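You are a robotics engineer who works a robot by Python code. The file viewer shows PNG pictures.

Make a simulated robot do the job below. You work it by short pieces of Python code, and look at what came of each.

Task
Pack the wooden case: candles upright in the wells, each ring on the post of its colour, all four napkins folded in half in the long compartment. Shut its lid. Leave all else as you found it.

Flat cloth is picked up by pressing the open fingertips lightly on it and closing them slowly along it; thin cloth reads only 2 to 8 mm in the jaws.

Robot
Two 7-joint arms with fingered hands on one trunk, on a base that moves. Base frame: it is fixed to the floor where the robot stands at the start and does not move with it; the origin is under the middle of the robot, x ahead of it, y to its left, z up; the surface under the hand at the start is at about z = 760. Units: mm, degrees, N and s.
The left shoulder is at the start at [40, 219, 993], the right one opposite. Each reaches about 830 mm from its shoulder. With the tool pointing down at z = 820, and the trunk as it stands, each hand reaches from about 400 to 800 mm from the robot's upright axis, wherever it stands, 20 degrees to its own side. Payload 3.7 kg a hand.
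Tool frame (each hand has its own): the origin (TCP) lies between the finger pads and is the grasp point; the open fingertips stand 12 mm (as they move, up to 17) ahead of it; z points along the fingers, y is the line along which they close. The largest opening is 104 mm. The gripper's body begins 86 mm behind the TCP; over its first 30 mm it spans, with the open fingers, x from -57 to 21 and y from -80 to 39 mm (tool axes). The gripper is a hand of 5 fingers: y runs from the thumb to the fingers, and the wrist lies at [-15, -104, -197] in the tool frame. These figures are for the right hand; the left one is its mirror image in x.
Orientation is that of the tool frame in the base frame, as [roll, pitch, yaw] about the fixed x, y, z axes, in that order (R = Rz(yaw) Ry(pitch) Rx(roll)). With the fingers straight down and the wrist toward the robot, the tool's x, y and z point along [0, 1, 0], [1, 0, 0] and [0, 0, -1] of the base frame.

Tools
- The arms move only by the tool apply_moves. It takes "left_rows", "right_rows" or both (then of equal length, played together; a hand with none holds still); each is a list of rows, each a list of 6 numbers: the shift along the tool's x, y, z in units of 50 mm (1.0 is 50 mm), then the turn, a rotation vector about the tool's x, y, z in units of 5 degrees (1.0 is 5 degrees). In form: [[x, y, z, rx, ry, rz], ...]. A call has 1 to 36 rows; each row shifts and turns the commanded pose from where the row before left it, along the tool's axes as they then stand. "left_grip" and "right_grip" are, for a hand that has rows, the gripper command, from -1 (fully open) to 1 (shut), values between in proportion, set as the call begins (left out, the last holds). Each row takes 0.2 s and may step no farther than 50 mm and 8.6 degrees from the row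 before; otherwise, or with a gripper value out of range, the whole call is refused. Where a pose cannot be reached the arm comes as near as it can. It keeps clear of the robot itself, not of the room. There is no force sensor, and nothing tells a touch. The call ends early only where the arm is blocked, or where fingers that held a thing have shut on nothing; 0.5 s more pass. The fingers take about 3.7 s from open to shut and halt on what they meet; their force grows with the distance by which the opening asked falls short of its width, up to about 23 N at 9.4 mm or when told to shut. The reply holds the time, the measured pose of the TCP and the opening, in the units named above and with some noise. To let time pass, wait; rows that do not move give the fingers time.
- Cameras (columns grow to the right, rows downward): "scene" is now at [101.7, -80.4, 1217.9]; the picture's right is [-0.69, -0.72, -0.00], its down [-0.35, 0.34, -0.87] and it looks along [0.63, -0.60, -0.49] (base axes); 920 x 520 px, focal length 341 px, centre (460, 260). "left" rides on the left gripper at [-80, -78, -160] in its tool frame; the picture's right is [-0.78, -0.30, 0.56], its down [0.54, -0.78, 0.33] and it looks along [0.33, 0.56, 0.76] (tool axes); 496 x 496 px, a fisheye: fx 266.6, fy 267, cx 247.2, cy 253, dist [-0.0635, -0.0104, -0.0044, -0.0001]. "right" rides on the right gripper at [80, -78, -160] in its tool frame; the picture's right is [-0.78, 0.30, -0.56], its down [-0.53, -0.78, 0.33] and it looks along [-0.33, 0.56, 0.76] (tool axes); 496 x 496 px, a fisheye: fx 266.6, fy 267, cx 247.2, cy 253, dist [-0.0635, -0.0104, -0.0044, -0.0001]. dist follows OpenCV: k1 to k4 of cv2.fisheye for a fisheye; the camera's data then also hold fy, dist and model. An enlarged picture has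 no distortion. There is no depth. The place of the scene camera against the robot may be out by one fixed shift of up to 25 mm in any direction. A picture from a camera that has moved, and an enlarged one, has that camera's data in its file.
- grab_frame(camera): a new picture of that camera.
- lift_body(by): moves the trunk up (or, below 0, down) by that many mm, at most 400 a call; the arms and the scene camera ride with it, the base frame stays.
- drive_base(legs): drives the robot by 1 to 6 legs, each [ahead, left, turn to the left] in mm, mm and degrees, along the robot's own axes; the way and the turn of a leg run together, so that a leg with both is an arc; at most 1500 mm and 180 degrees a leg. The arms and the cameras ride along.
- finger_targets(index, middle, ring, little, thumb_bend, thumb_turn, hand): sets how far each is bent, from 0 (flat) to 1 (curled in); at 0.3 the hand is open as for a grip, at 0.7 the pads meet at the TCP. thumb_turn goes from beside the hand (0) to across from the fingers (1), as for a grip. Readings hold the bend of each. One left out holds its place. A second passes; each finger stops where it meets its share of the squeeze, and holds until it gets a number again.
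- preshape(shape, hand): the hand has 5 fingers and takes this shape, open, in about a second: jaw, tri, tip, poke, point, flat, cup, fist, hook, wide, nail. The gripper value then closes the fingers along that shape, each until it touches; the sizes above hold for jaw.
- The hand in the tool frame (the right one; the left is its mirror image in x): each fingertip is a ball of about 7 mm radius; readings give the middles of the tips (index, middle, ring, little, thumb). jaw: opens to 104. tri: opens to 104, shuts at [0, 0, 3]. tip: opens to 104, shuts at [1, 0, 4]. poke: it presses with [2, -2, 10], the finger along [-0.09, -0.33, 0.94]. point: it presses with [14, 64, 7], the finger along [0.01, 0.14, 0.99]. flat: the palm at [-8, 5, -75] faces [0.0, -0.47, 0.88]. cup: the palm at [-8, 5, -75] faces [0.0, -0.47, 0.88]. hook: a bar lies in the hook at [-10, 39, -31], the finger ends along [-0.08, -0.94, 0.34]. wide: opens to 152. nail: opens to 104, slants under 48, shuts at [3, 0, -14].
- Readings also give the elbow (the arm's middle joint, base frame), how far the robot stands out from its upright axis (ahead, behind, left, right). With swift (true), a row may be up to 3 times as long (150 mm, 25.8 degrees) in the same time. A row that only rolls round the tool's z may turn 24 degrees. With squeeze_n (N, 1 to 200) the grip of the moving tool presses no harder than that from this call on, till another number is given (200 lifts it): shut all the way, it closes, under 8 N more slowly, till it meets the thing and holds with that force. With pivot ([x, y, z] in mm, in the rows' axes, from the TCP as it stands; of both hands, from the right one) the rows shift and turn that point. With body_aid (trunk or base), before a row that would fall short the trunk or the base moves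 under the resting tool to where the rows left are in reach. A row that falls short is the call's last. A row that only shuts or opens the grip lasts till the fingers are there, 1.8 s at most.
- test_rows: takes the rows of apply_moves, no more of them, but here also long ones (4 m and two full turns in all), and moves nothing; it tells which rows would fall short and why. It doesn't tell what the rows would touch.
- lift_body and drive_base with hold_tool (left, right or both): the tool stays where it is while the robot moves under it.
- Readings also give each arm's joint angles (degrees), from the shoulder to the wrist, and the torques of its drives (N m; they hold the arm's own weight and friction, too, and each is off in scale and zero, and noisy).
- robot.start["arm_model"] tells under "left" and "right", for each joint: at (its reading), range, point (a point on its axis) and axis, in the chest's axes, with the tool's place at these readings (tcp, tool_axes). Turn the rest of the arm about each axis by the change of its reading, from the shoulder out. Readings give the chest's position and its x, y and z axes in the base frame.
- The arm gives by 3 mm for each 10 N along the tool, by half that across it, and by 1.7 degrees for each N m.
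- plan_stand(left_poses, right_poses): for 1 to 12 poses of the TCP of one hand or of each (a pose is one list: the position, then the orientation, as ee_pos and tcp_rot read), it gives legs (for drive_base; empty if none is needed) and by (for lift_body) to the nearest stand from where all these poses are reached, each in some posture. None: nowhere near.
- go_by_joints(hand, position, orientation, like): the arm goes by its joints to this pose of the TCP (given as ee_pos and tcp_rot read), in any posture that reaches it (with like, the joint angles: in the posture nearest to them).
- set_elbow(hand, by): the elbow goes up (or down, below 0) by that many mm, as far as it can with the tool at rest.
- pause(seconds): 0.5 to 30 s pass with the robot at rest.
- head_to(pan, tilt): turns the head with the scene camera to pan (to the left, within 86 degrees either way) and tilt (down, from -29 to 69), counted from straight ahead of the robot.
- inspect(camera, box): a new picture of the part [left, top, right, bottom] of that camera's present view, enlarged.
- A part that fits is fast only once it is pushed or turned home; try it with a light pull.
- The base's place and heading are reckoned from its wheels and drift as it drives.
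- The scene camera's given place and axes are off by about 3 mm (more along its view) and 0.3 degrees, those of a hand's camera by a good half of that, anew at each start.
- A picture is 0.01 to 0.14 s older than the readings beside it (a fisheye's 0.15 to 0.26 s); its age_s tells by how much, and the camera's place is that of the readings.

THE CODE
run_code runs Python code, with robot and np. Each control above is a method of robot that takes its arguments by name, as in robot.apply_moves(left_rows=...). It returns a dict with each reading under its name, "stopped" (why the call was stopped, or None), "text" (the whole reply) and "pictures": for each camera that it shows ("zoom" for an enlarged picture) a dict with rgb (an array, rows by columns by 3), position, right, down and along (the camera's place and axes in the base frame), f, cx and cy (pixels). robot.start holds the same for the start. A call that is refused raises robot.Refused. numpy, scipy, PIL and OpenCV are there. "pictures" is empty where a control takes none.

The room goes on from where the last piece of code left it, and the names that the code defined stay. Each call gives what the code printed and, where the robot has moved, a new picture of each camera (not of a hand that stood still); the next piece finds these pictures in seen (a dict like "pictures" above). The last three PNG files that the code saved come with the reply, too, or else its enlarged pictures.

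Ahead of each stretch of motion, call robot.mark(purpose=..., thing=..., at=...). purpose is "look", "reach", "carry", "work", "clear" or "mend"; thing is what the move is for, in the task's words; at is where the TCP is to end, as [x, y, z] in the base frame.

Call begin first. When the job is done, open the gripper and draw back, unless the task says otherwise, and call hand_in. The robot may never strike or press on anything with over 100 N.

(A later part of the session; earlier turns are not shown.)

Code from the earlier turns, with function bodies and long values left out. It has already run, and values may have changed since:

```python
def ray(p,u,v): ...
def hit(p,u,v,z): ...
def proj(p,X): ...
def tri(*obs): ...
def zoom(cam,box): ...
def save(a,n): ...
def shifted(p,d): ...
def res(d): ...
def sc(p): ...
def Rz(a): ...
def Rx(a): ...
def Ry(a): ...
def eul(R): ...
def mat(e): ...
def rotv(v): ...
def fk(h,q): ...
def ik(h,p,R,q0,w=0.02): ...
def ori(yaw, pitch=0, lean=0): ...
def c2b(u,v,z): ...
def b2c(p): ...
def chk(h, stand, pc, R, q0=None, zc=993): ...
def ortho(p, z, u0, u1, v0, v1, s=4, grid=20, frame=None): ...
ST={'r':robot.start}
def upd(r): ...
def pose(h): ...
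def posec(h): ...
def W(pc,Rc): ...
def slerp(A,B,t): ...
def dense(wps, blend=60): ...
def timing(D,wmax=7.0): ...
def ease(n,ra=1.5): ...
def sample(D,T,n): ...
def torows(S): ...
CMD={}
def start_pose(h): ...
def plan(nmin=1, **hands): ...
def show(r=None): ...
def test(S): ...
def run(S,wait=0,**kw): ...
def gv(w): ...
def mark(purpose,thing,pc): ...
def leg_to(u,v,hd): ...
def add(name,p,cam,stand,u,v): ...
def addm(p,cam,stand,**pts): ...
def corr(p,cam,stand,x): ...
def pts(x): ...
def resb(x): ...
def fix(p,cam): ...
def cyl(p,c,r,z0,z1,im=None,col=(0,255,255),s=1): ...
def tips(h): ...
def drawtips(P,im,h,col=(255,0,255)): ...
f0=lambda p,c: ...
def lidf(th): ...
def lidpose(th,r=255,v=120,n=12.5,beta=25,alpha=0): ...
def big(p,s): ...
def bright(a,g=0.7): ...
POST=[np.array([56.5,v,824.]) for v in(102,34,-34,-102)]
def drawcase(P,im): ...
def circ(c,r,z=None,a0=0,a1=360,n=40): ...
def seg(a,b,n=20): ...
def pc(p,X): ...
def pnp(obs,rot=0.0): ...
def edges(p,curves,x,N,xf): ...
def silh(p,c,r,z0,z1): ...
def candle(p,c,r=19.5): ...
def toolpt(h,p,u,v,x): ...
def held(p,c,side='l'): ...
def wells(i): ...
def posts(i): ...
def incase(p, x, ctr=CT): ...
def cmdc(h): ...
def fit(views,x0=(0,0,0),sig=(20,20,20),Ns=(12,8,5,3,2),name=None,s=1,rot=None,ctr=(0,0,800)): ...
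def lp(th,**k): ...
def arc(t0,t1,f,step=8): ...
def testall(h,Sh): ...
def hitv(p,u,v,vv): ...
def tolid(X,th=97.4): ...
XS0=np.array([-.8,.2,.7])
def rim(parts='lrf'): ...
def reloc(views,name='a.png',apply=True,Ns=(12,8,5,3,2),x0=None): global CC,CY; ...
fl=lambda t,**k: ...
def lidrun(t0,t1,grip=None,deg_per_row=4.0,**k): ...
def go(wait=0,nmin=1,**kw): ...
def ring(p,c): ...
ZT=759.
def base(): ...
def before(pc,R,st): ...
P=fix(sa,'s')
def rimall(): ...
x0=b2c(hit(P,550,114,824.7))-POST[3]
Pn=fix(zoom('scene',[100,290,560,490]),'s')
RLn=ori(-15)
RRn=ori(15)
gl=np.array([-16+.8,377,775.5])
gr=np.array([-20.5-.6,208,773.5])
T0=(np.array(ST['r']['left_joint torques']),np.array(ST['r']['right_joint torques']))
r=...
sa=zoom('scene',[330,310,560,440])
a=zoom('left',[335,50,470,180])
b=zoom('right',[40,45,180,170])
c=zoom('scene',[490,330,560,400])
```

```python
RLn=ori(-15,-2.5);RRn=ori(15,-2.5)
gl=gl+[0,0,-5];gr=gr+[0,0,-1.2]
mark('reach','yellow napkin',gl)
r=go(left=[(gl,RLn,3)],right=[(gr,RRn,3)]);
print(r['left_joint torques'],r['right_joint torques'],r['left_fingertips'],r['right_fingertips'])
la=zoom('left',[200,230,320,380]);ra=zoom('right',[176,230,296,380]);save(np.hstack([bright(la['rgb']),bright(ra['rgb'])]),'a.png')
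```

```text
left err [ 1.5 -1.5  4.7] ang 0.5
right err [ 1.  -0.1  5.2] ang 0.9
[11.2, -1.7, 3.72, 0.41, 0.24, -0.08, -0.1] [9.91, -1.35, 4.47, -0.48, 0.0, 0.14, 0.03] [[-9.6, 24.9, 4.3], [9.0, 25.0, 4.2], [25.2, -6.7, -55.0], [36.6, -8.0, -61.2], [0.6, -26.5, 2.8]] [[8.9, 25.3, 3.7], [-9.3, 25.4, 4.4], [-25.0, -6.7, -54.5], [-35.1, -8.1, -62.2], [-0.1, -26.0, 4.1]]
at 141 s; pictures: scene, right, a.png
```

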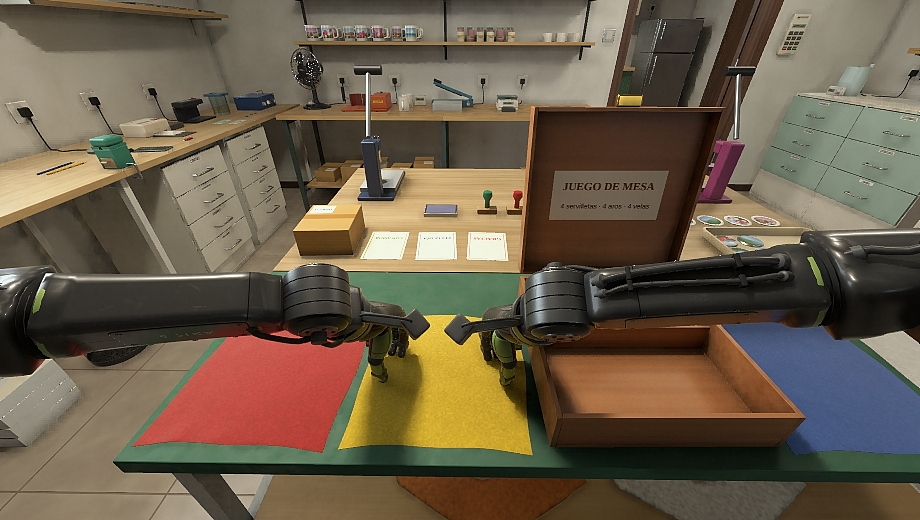

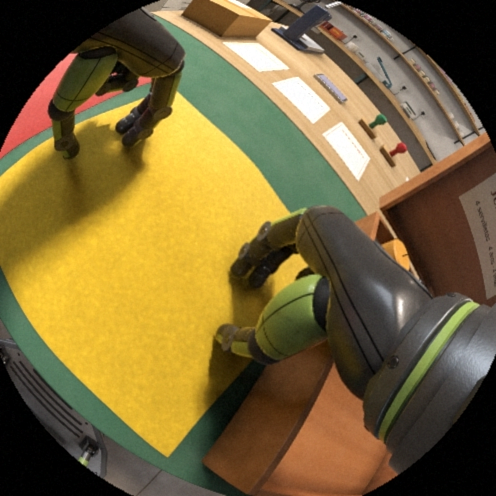

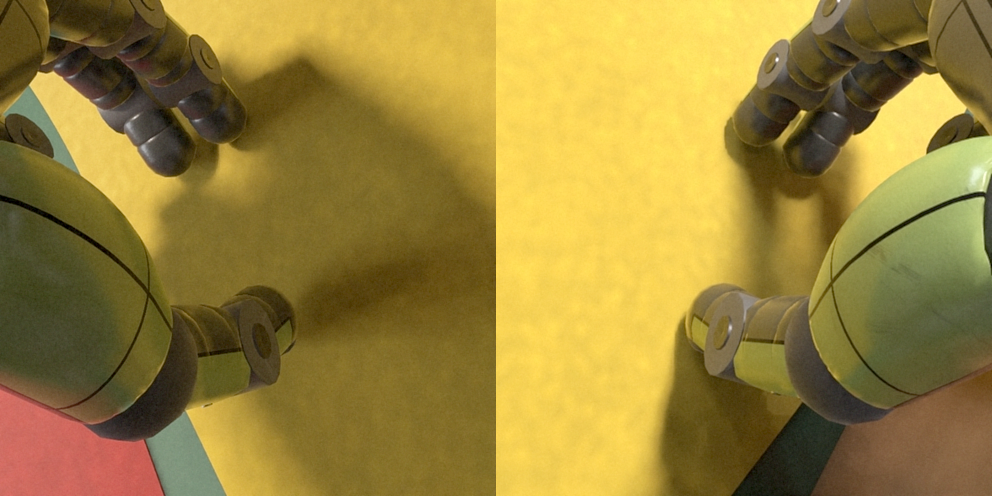

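```python
RLn=ori(-15,1);RRn=ori(15,1)
mark('work','yellow napkin',gl)
r=go(left=[(gl,RLn,3)],right=[(gr,RRn,3)])
r=upd(robot.apply_moves(left_rows=[[0]*6],right_rows=[[0]*6],left_grip=1,right_grip=1));show()
print(r['left_fingertips'],r['right_fingertips'])
la=zoom('left',[200,230,340,380]);ra=zoom('right',[156,230,296,380]);save(np.hstack([bright(la['rgb']),bright(ra['rgb'])]),'a.png');save(zoom('scene',[320,300,560,470])['rgb'],'b.png')
```

```text
left err [-0.2 -1.3  3.9] ang 0.2
right err [0.2 0.2 4. ] ang 0.3
STOPPED stopped in row 1 (right hand): the held thing left the tool; the commanded pose is now the measured one
left [-14.9 375.3 774.5] z [0.02, -0.0, -1.0] w 4.7 q [101.0, 40.0, -107.0, 113.0, -122.0, 60.0, -110.0] el [-229.  681. 1033.]
right [-19.  208.5 777.5] z [0.02, 0.01, -1.0] w 0.0 q [108.0, 31.0, -116.0, 112.0, 58.0, -56.0, 80.0] el [-211.  -97. 1071.]
t 143.7 base [-519.8  272.9] 0.1 chest z 990.5
[[-7.9, -1.5, 3.0], [9.2, 0.5, 3.0], [25.4, -7.4, -55.7], [37.2, -7.9, -62.0], [-0.1, -20.7, 3.2]] [[9.2, 6.6, 4.8], [-8.6, 5.4, 5.1], [-25.6, -7.0, -56.5], [-35.1, -8.1, -62.2], [0.6, -3.8, 3.6]]
at 145 s; pictures: scene, right, left, a.png, b.png
```

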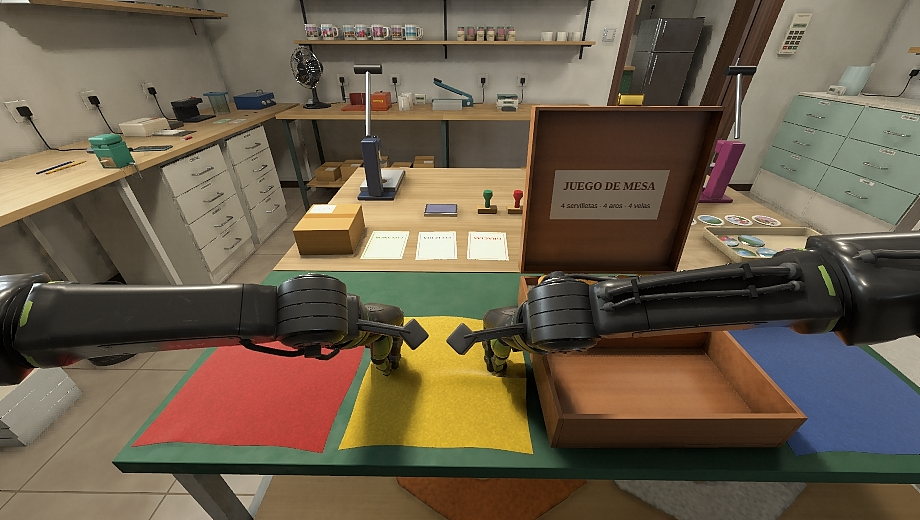

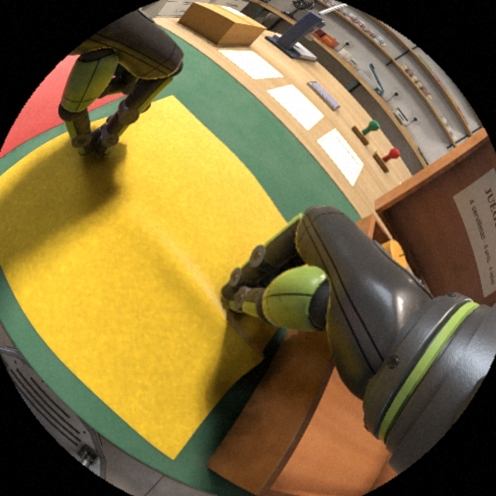

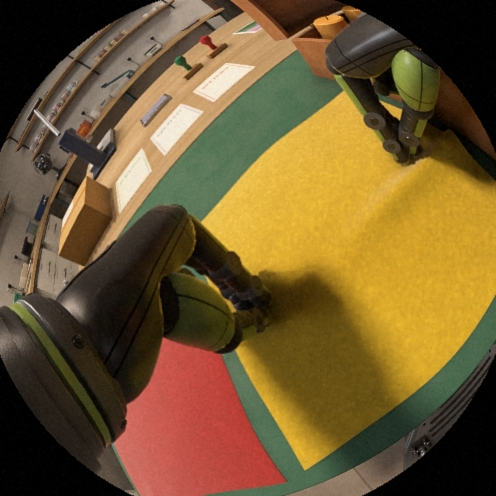

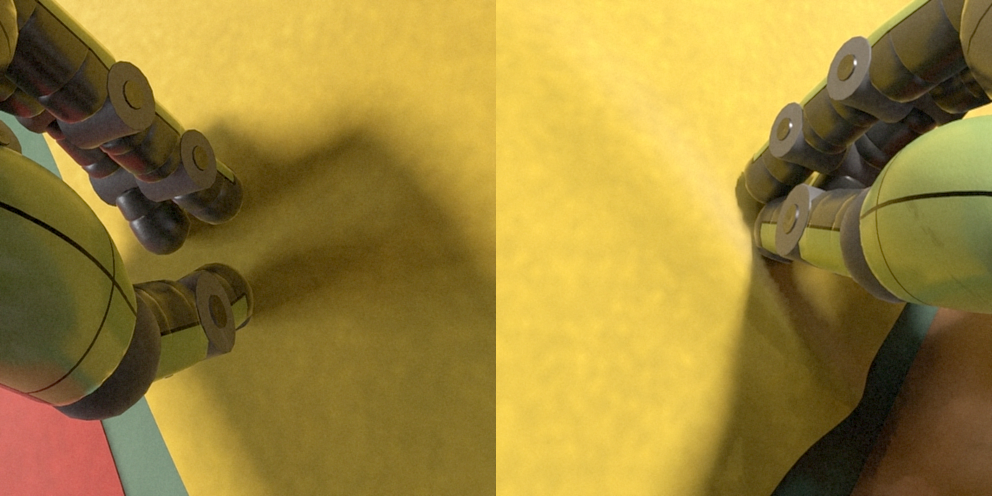

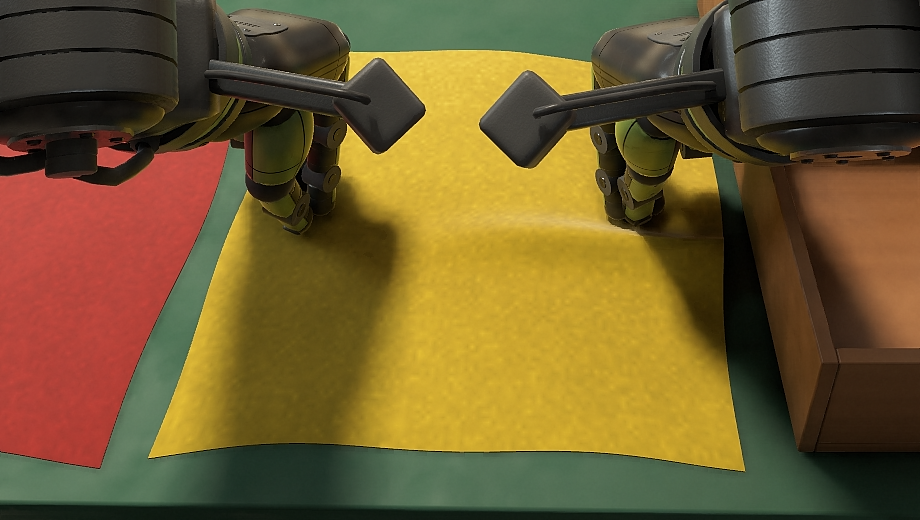

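```python
CMD.clear()
RLn=ori(-15,0);RRn=ori(15,0)
gl=np.array([-15.2,377,771.8]);gr=np.array([-21.1,208,773.6])
mark('mend','yellow napkin',gl)
go(left=[(gl+[0,0,16],RLn,8)],right=[(gr+[0,0,16],RRn,8)])
upd(robot.apply_moves(left_rows=[[0]*6],right_rows=[[0]*6],left_grip=gv(84),right_grip=gv(84)))
r=go(left=[(gl,RLn,4)],right=[(gr,RRn,4)],nmin=5);show()
print(r['left_fingertips'],r['right_fingertips'])
def both(name='a.png',bl=[180,200,350,400],br=[146,200,316,400]):
    la=zoom('left',bl);ra=zoom('right',br);save(np.hstack([bright(la['rgb']),bright(ra['rgb'])]),name)
both()
```

```text
left err [-0.1 -0.4 -0.3] ang 0.3
right err [-1.1 -0.3 -1.1] ang 0.1
left err [-0.4 -1.   1.8] ang 0.4
right err [-0.3 -0.2  2.5] ang 0.7
left [-15.6 376.  773.6] z [0.0, -0.0, -1.0] w 82.5 q [100.0, 40.0, -107.0, 112.0, -122.0, 60.0, -111.0] el [-229.  681. 1032.]
right [-21.4 207.8 776.1] z [0.01, 0.0, -1.0] w 82.8 q [108.0, 31.0, -115.0, 112.0, 59.0, -56.0, 79.0] el [-210.  -98. 1069.]
t 149.6 base [-520.   272.8] 0.1 chest z 990.7
[[-9.0, 48.2, 4.6], [9.0, 49.2, 2.8], [24.2, -6.8, -56.1], [36.6, -8.4, -62.2], [-0.8, -49.5, 2.5]] [[9.1, 56.0, 0.6], [-8.0, 48.2, 4.5], [-24.9, -6.6, -54.6], [-36.7, -7.8, -62.6], [0.3, -50.5, 2.4]]
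at 150 s; pictures: scene, right, left, a.png
```

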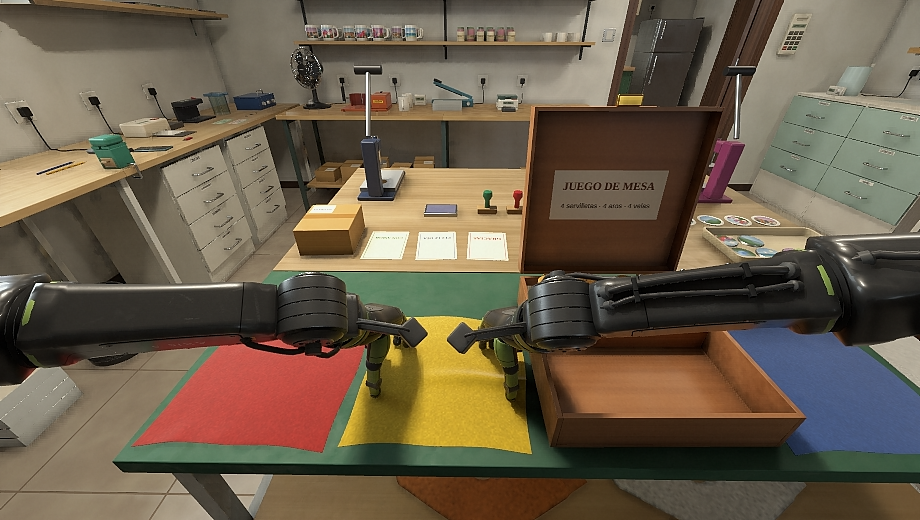

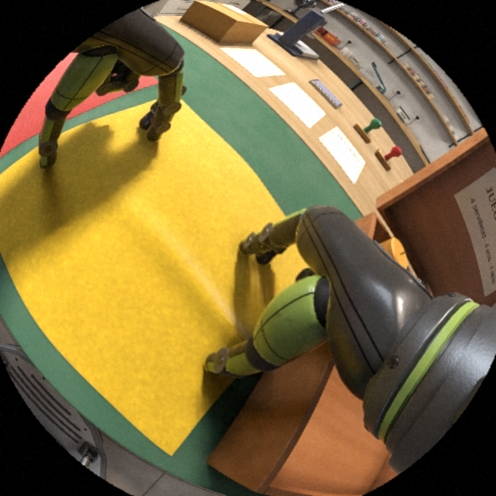

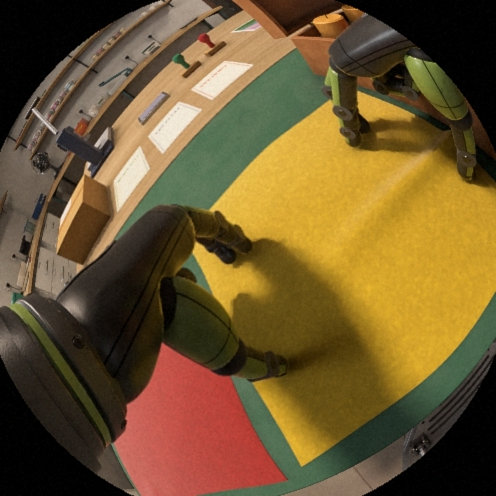

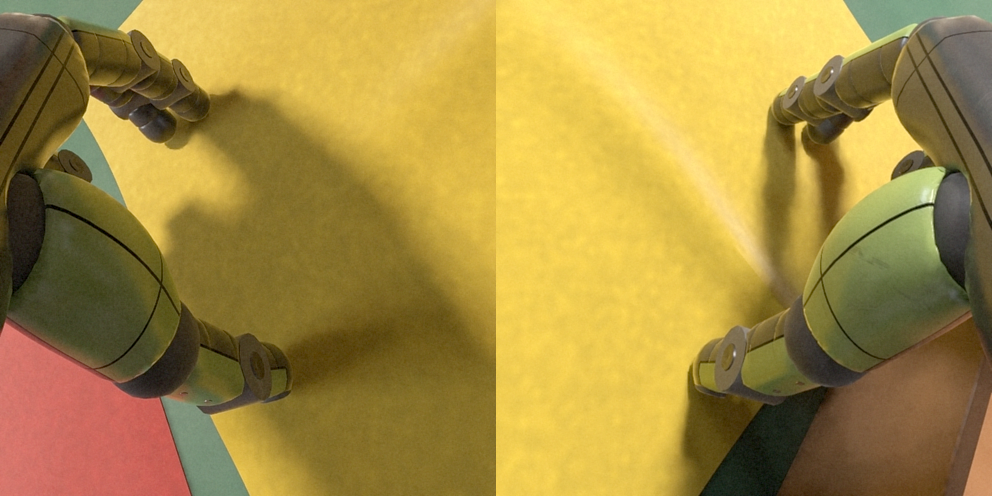

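```python
mark('work','yellow napkin',gl)
r=upd(robot.apply_moves(left_rows=[[0]*6],right_rows=[[0]*6],left_grip=gv(45),right_grip=gv(45),squeeze_n=7));show()
print(r['left_fingertips'],r['right_fingertips']);both();save(zoom('scene',[320,300,560,470])['rgb'],'b.png')
```

```text
left [-15.8 376.4 773.8] z [-0.0, -0.0, -1.0] w 44.6 q [101.0, 40.0, -107.0, 112.0, -121.0, 60.0, -111.0] el [-229.  681. 1032.]
right [-22.  208.3 776. ] z [0.0, 0.0, -1.0] w 68.5 q [108.0, 31.0, -115.0, 111.0, 60.0, -56.0, 78.0] el [-210.  -96. 1069.]
t 150.9 base [-519.9  272.9] 0.1 chest z 990.6
[[-8.0, 28.1, 2.7], [9.3, 31.3, 3.2], [24.6, -6.3, -60.9], [36.0, -8.2, -66.5], [0.2, -24.5, 2.5]] [[9.6, 43.7, 3.8], [-7.7, 38.9, 3.6], [-25.1, -6.8, -63.0], [-35.6, -7.7, -70.0], [-0.4, -38.7, 2.7]]
at 152 s; pictures: scene, right, left, a.png, b.png
```

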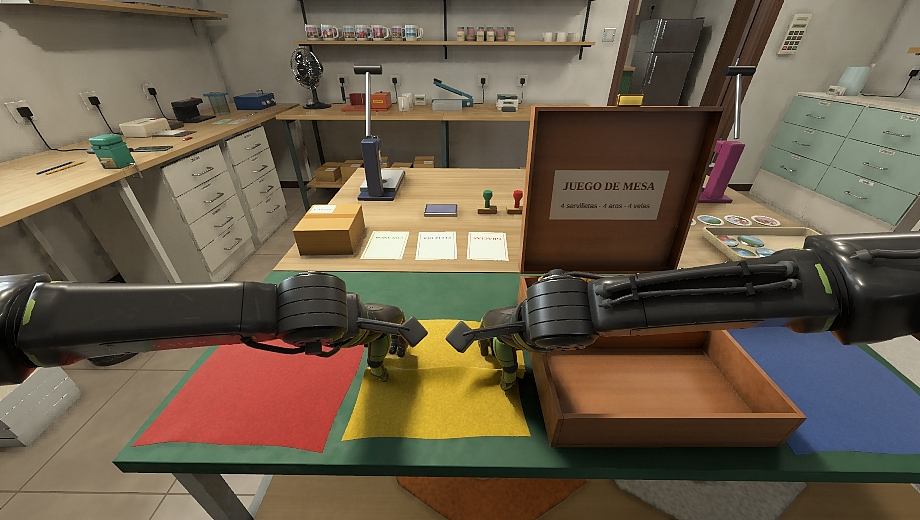

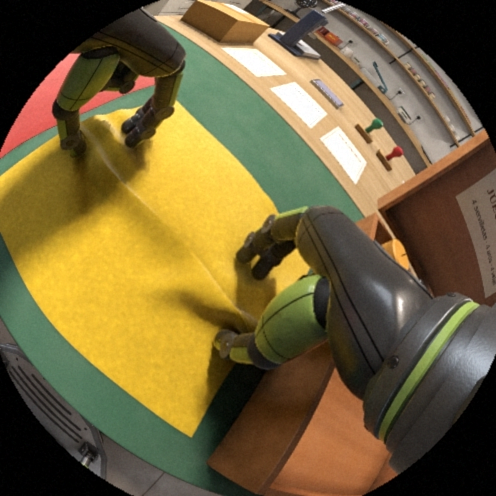

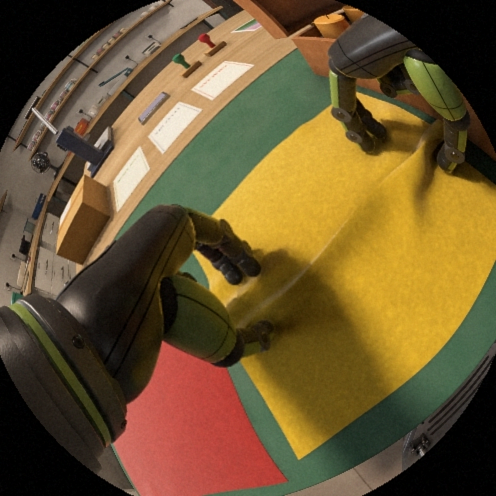

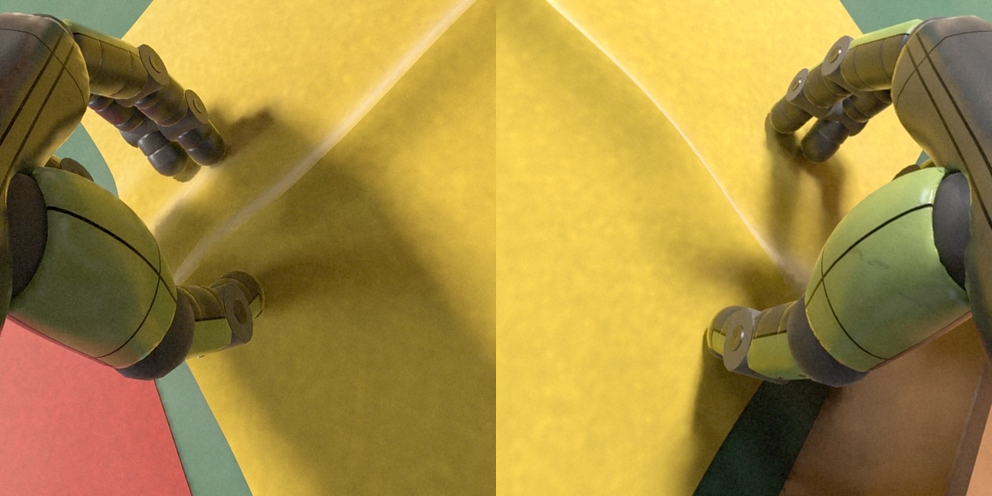

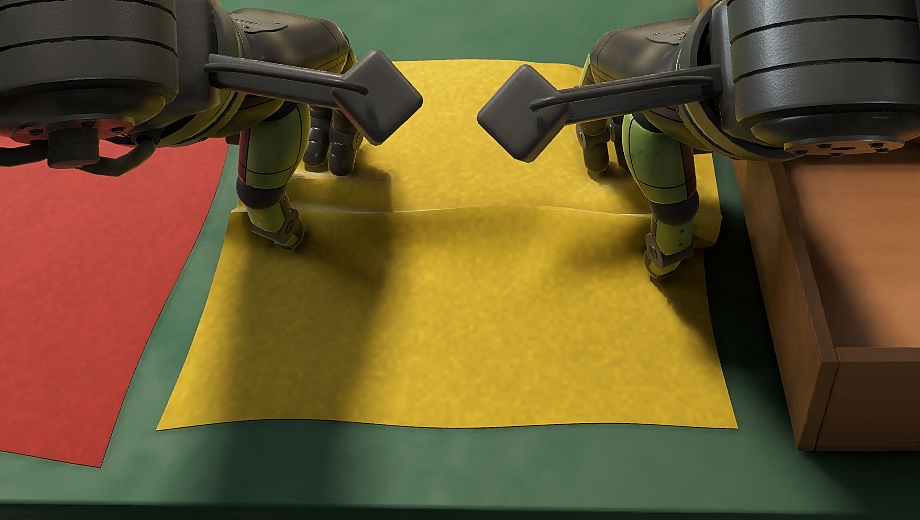

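```python
r=upd(robot.apply_moves(left_rows=[[0]*6],right_rows=[[0]*6],left_grip=1,right_grip=1));show()
print(r['left_fingertips'],r['right_fingertips']);both();save(zoom('scene',[320,300,560,470])['rgb'],'b.png')
```

```text
left [-13.7 376.  774. ] z [0.0, -0.01, -1.0] w 31.6 q [100.0, 40.0, -107.0, 112.0, -122.0, 60.0, -111.0] el [-229.  681. 1032.]
right [-19.9 209.3 775.8] z [0.01, 0.01, -1.0] w 35.0 q [108.0, 31.0, -115.0, 112.0, 59.0, -56.0, 79.0] el [-210.  -97. 1068.]
t 153.0 base [-519.9  272.9] 0.1 chest z 990.4
[[-8.5, 21.7, 3.6], [9.2, 22.6, 3.3], [24.9, -7.1, -60.9], [36.0, -8.2, -66.5], [-1.8, -16.0, 1.5]] [[8.9, 31.6, 3.7], [-9.7, 19.9, 1.5], [-25.0, -4.8, -63.8], [-36.2, -6.1, -70.1], [1.0, -16.7, 1.5]]
at 154 s; pictures: scene, right, left, a.png, b.png
```

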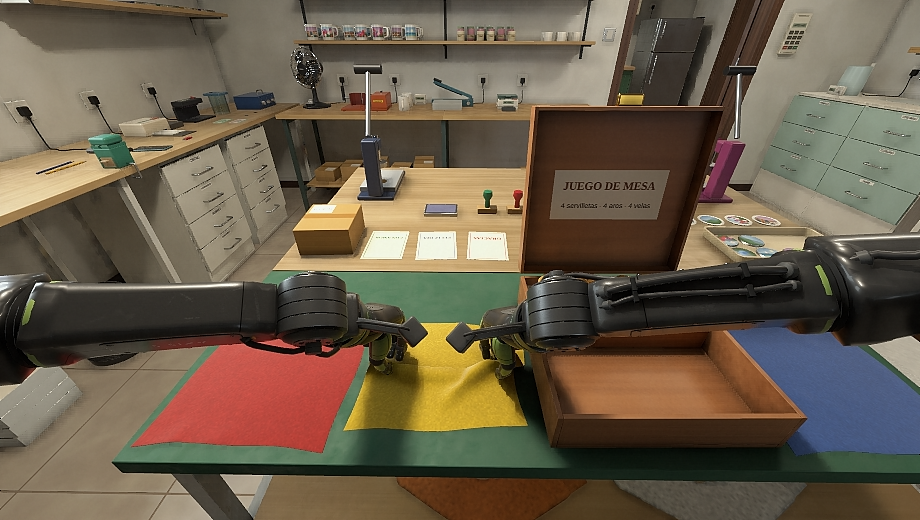

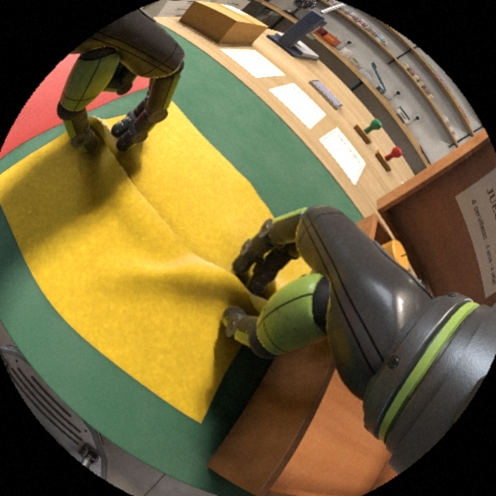

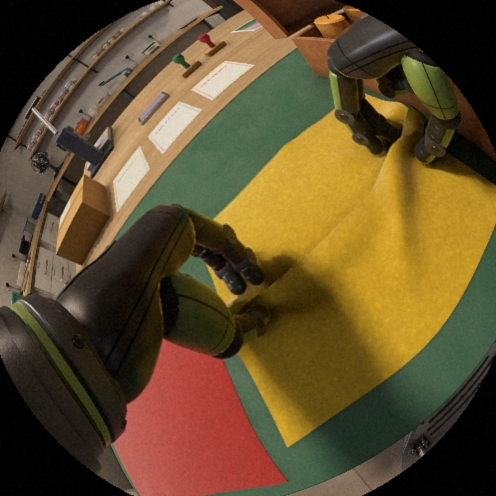

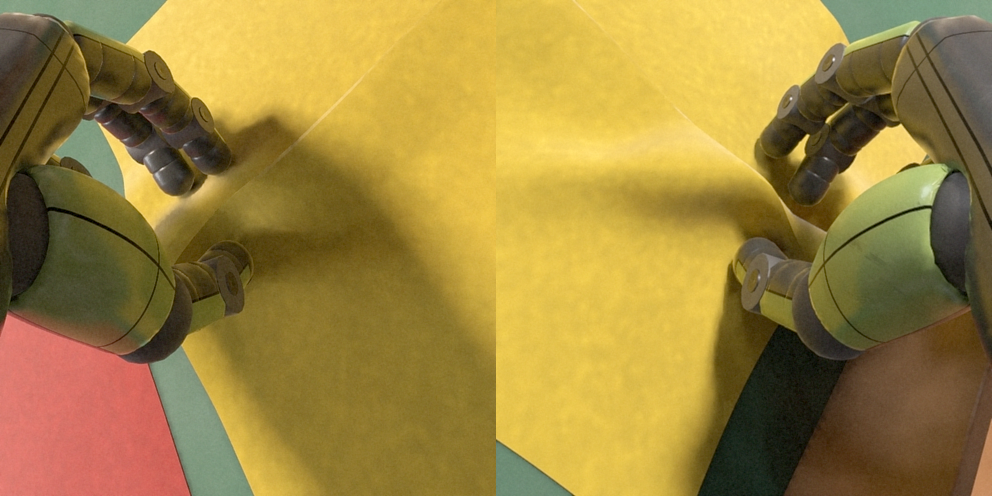

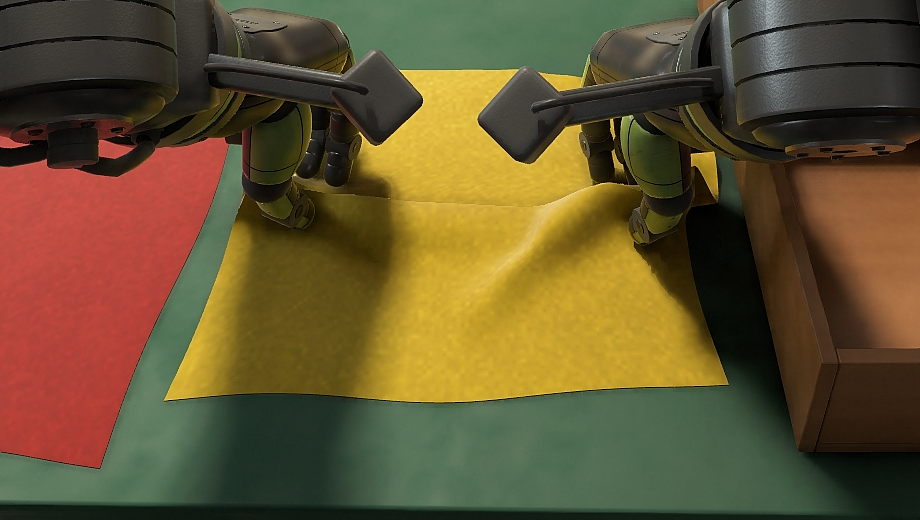

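```python
gl=gl+[0,0,1];gr=gr+[0,0,1.2]
r=go(left=[(gl,RLn,1)],right=[(gr,RRn,1)],nmin=3,wait=5,left_grip=1,right_grip=1,squeeze_n=200);show()
print(r['left_fingertips'],r['right_fingertips']);both();save(zoom('scene',[320,300,560,470])['rgb'],'b.png')
```

```text
left err [ 0.7 -0.2  2.7] ang 0.4
right err [-0.9  1.   1.3] ang 0.4
left [-14.5 376.8 775.5] z [0.0, -0.0, -1.0] w 2.5 q [101.0, 40.0, -107.0, 112.0, -121.0, 60.0, -111.0] el [-229.  681. 1033.]
right [-22.  209.  776.1] z [0.0, 0.0, -1.0] w 7.8 q [108.0, 31.0, -115.0, 112.0, 60.0, -56.0, 78.0] el [-210.  -97. 1069.]
t 157.4 base [-519.9  272.9] 0.1 chest z 990.6
[[-9.5, 9.3, 3.6], [9.5, 7.4, 2.1], [24.7, -5.5, -65.6], [37.5, -6.4, -71.8], [-0.8, -2.0, 0.5]] [[8.8, 15.1, 4.2], [-10.5, 7.2, 1.8], [-24.6, -5.2, -65.1], [-36.2, -6.1, -70.1], [2.8, 0.2, -1.3]]
at 158 s; pictures: scene, right, left, a.png, b.png
```

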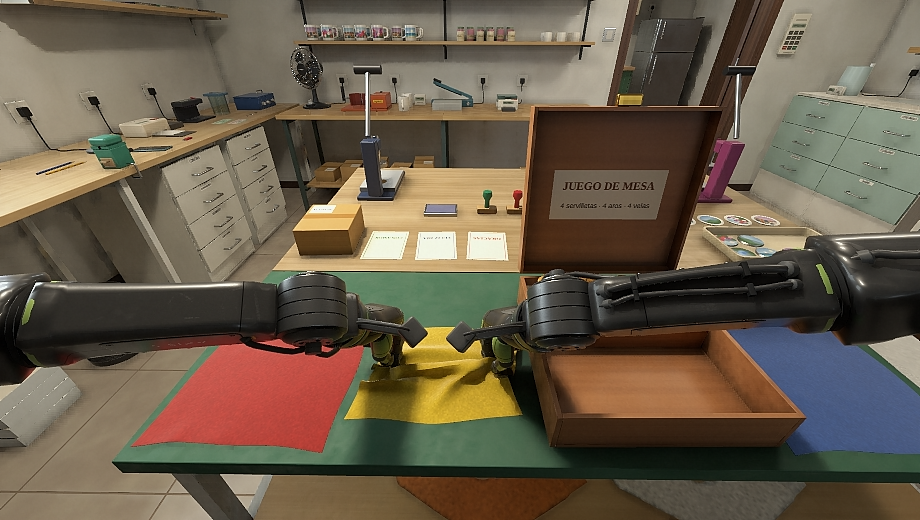

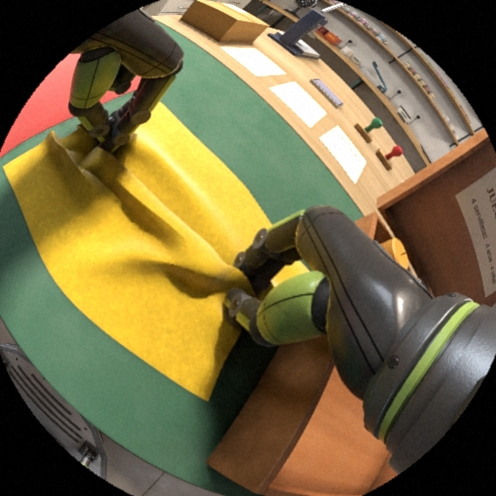

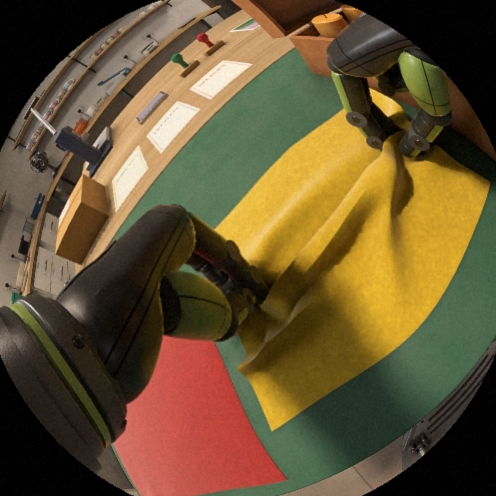

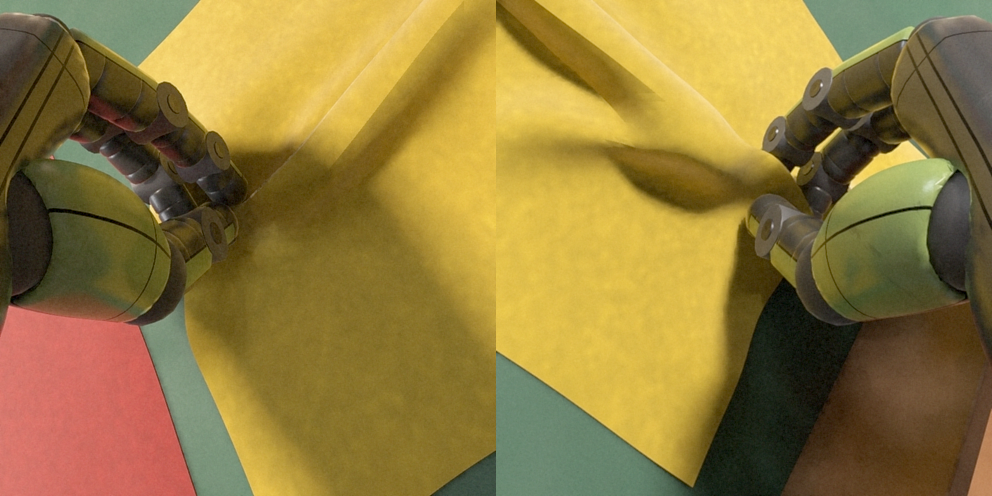

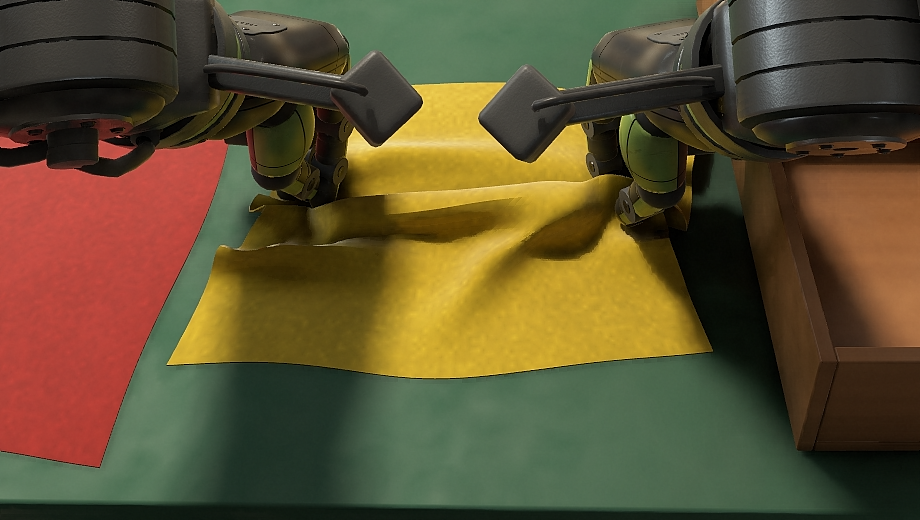

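```python
mark('carry','yellow napkin',gl+[0,0,28])
r=go(left=[(gl+[0,0,28],RLn,7)],right=[(gr+[0,0,28],RRn,7)]);show()
print(r['left_fingertips'],r['right_fingertips']);both();save(zoom('scene',[320,280,560,450])['rgb'],'b.png')
```

```text
left err [ 0.2  0.1 -0.2] ang 0.2
right err [-0.9 -0.2 -1.8] ang 0.1
left [-15.  377.1 800.6] z [-0.0, -0.0, -1.0] w 0.3 q [104.0, 41.0, -105.0, 112.0, -117.0, 62.0, -114.0] el [-232.  683. 1045.]
right [-22.  207.8 801. ] z [-0.0, 0.0, -1.0] w 5.6 q [111.0, 32.0, -114.0, 112.0, 65.0, -57.0, 76.0] el [-216.  -98. 1085.]
t 160.0 base [-519.9  272.9] 0.1 chest z 990.6
[[-10.3, 2.7, 3.5], [10.0, 2.7, 1.1], [24.9, -3.5, -66.3], [36.7, -5.0, -72.0], [-0.4, 6.0, -3.0]] [[8.8, 14.5, 4.1], [-6.2, 6.1, 3.0], [-24.6, -5.2, -65.1], [-36.2, -6.1, -70.1], [5.1, -1.0, 0.2]]
at 160 s; pictures: scene, right, left, a.png, b.png
```

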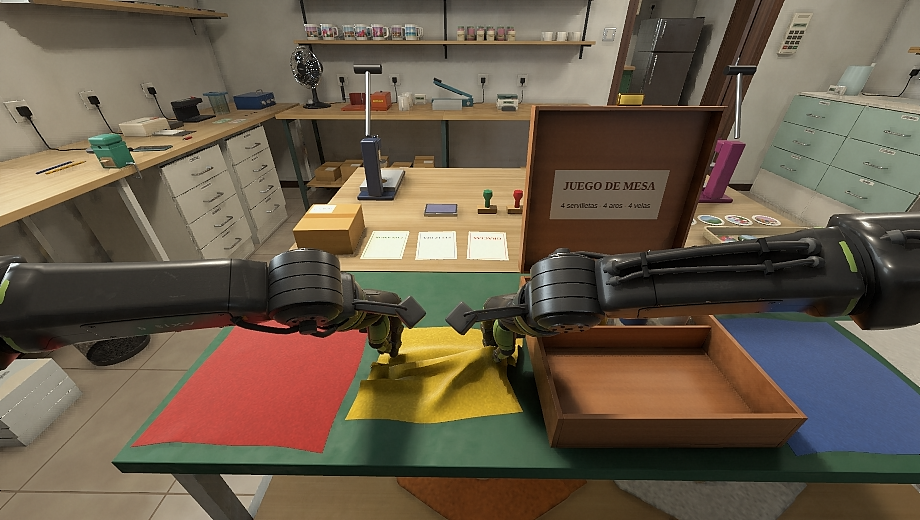

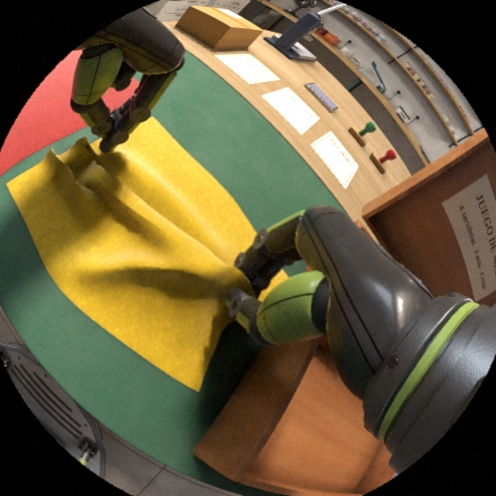

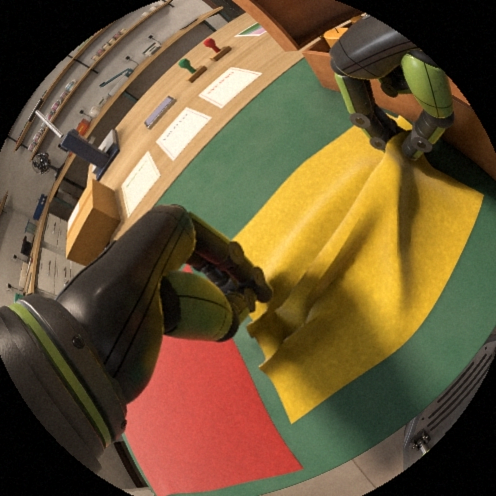

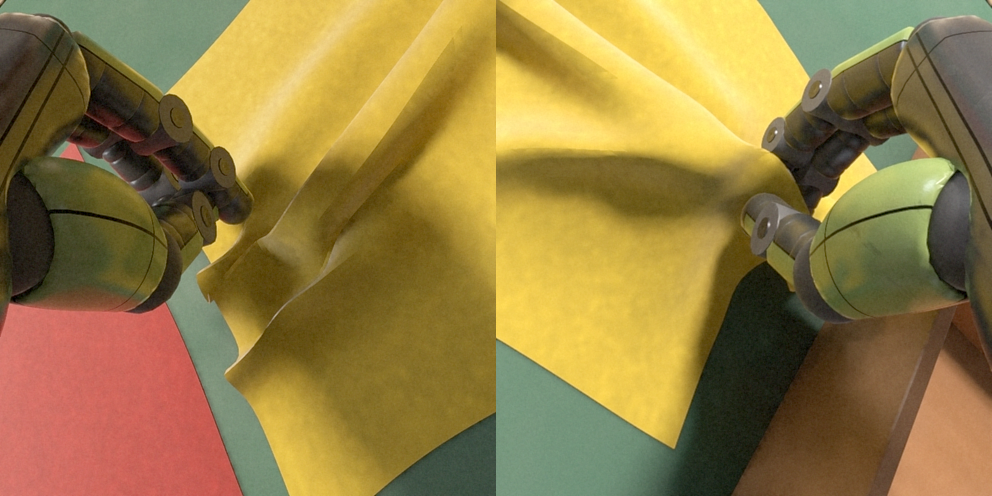

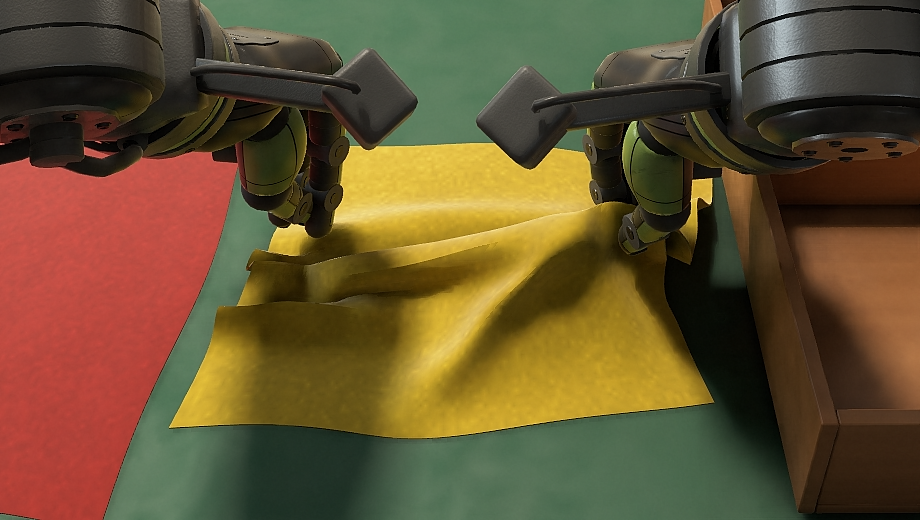

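```python
zl=zoom('left',[195,265,345,440]);zr=zoom('right',[0,95,180,240]);zs=zoom('scene',[335,320,445,430])
save(bright(big(zl,2)['rgb'],.6),'a.png');save(bright(big(zr,2)['rgb'],.7),'b.png');save(bright(zs['rgb'],.6),'c.png')
```

```text
at 160 s; pictures: a.png, b.png, c.png
```

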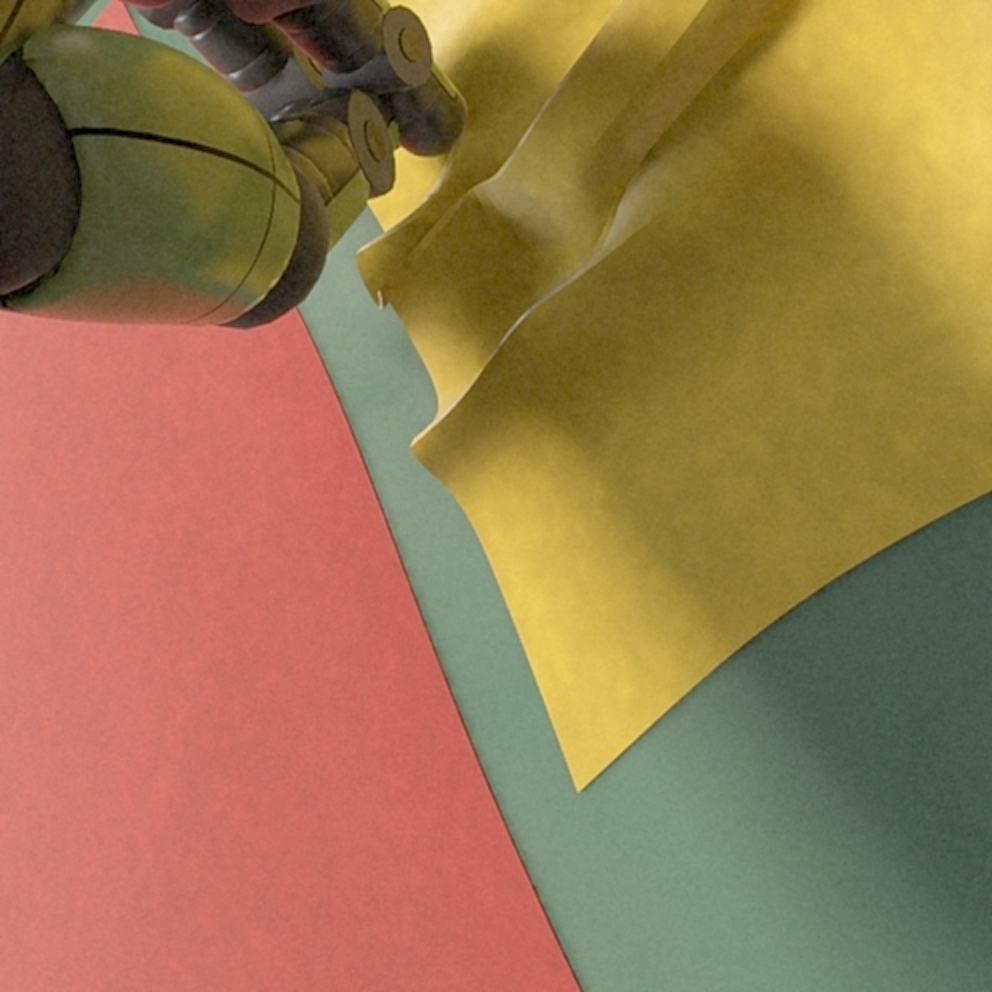

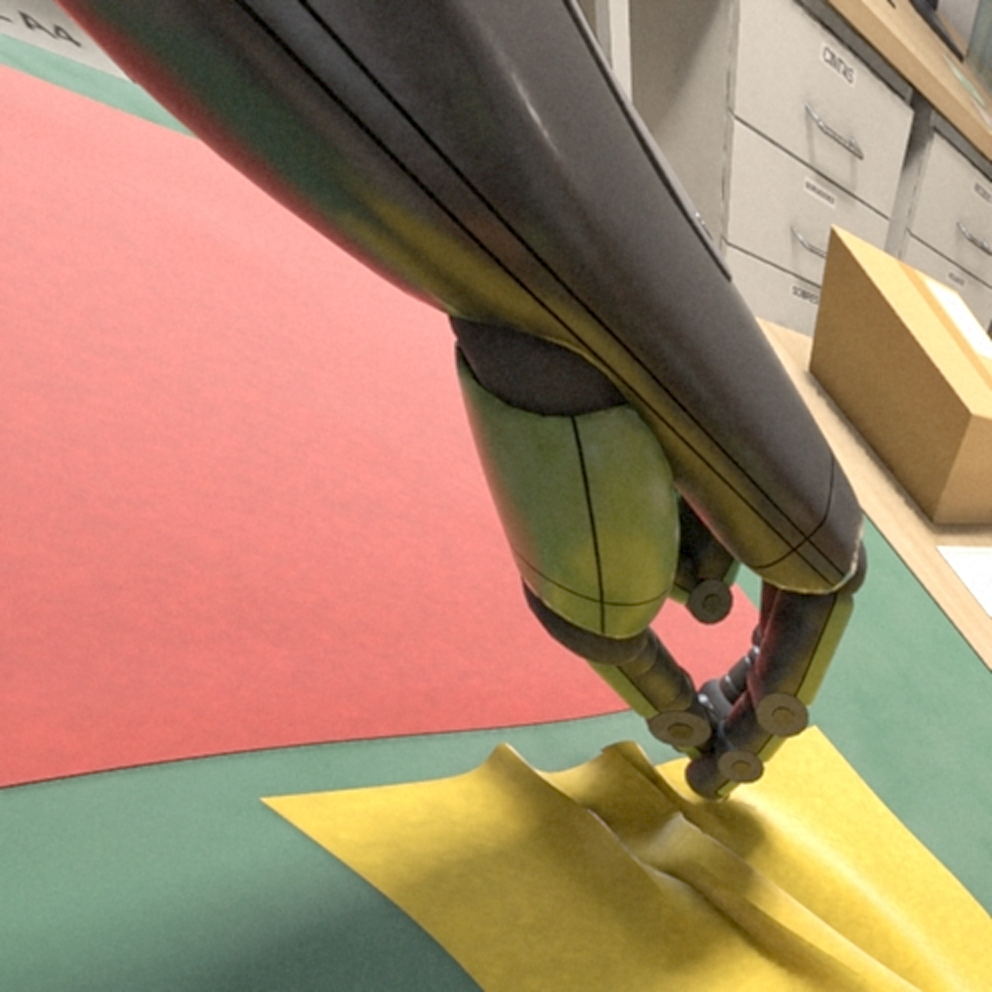

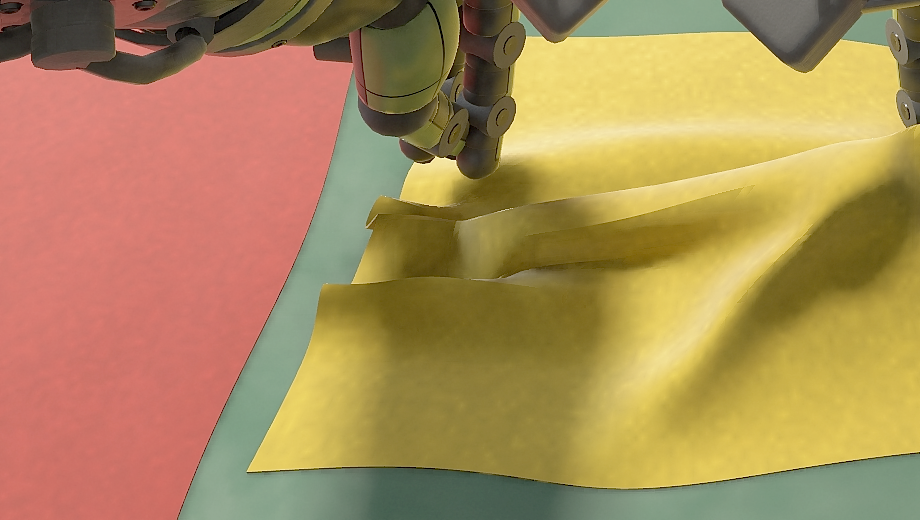

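```python
def camfix(p,cam):
    # picture in the case's own frame: hand cameras with their known offsets taken out
    if cam=='s': return incase(fix(p,'s'),XS0)
    return incase(p,np.array({'l':[5,-1.5,5.5],'r':[6.3,4,4.5]}[cam]))
ZL=camfix(big(zl,2),'l');ZR=camfix(big(zr,2),'r');ZS=camfix(zs,'s')
for n,o in dict(near=[(ZL,580,792),(ZR,260,799),(ZS,247,472)],B=[(ZL,411,444),(ZR,503,744),(ZS,322,286)],valley=[(ZL,420,355),(ZR,552,772),(ZS,358,272)],A=[(ZL,358,255),(ZR,632,742),(ZS,380,197)],A2=[(ZL,382,307),(ZR,603,748),(ZS,367,228)],Amid=[(ZL,477,186),(ZR,678,812),(ZS,461,221)]).items():
    X,e=tri(*o);print(n,b2c(X),e)
print('far',b2c(hit(ZR,814,725,760)))
S_=camfix(zoom('scene',[320,300,560,470]),'s');save(ortho(S_,760,-160,120,150,440,3),'a.png')
```

```text
near [-108.6  425.2  758. ] [0.8, 0.7, 0.3]
B [-54.1 414.2 771.5] [0.3, 0.1, 0.4]
valley [-43.9 406.  765.5] [2.7, 2.8, 0.3]
A [-20.1 402.9 773.3] [0.4, 0.2, 0.3]
A2 [-29.4 405.9 769.6] [0.9, 1.0, 0.1]
Amid [-24.2 376.1 766.9] [0.3, 0.5, 0.2]
far [ 71.8 398.5 760. ]
at 160 s; pictures: a.png
```

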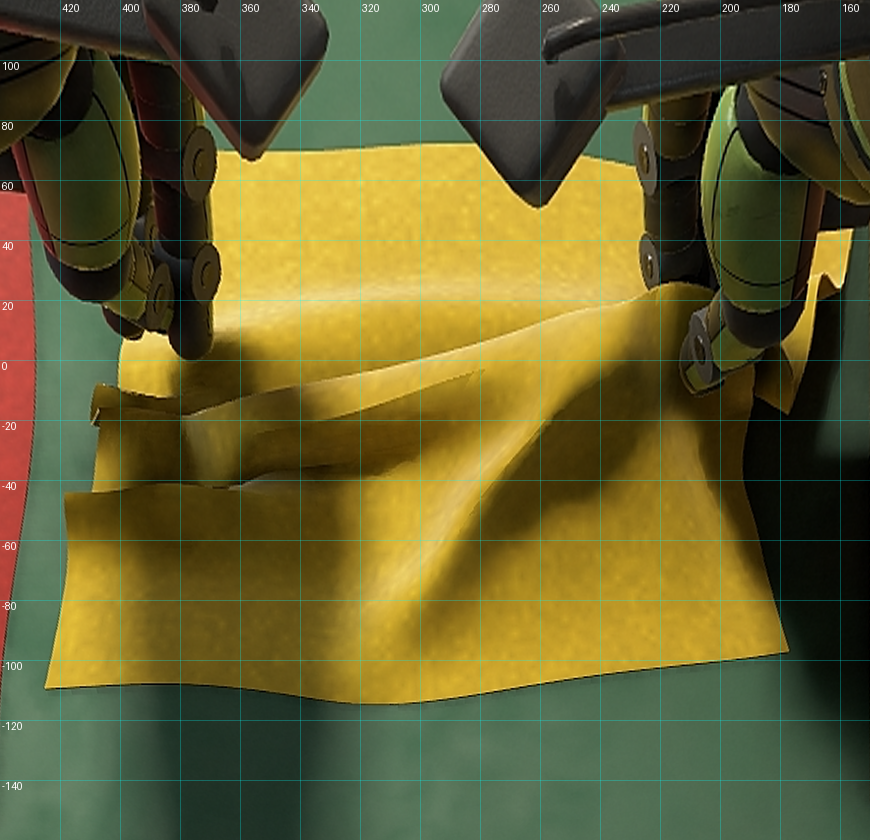

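```python
gl=np.array([-18.5,386.5,770.8])
mark('mend','yellow napkin',gl)
upd(robot.apply_moves(left_rows=[[0]*6],left_grip=gv(36)))
r=go(left=[(gl+[0,0,14],RLn,8,5),(gl,RLn,4)]);print(r['left_fingertips'])
both();save(zoom('scene',[335,320,445,430])['rgb'],'b.png')
```

```text
left err [ 0.3 -0.3  3.6] ang 0.3
[[-9.2, 25.3, 3.7], [9.2, 25.4, 3.2], [24.7, -7.4, -55.0], [36.3, -8.7, -62.2], [0.3, -26.3, 3.4]]
at 164 s; pictures: scene, left, a.png, b.png
```

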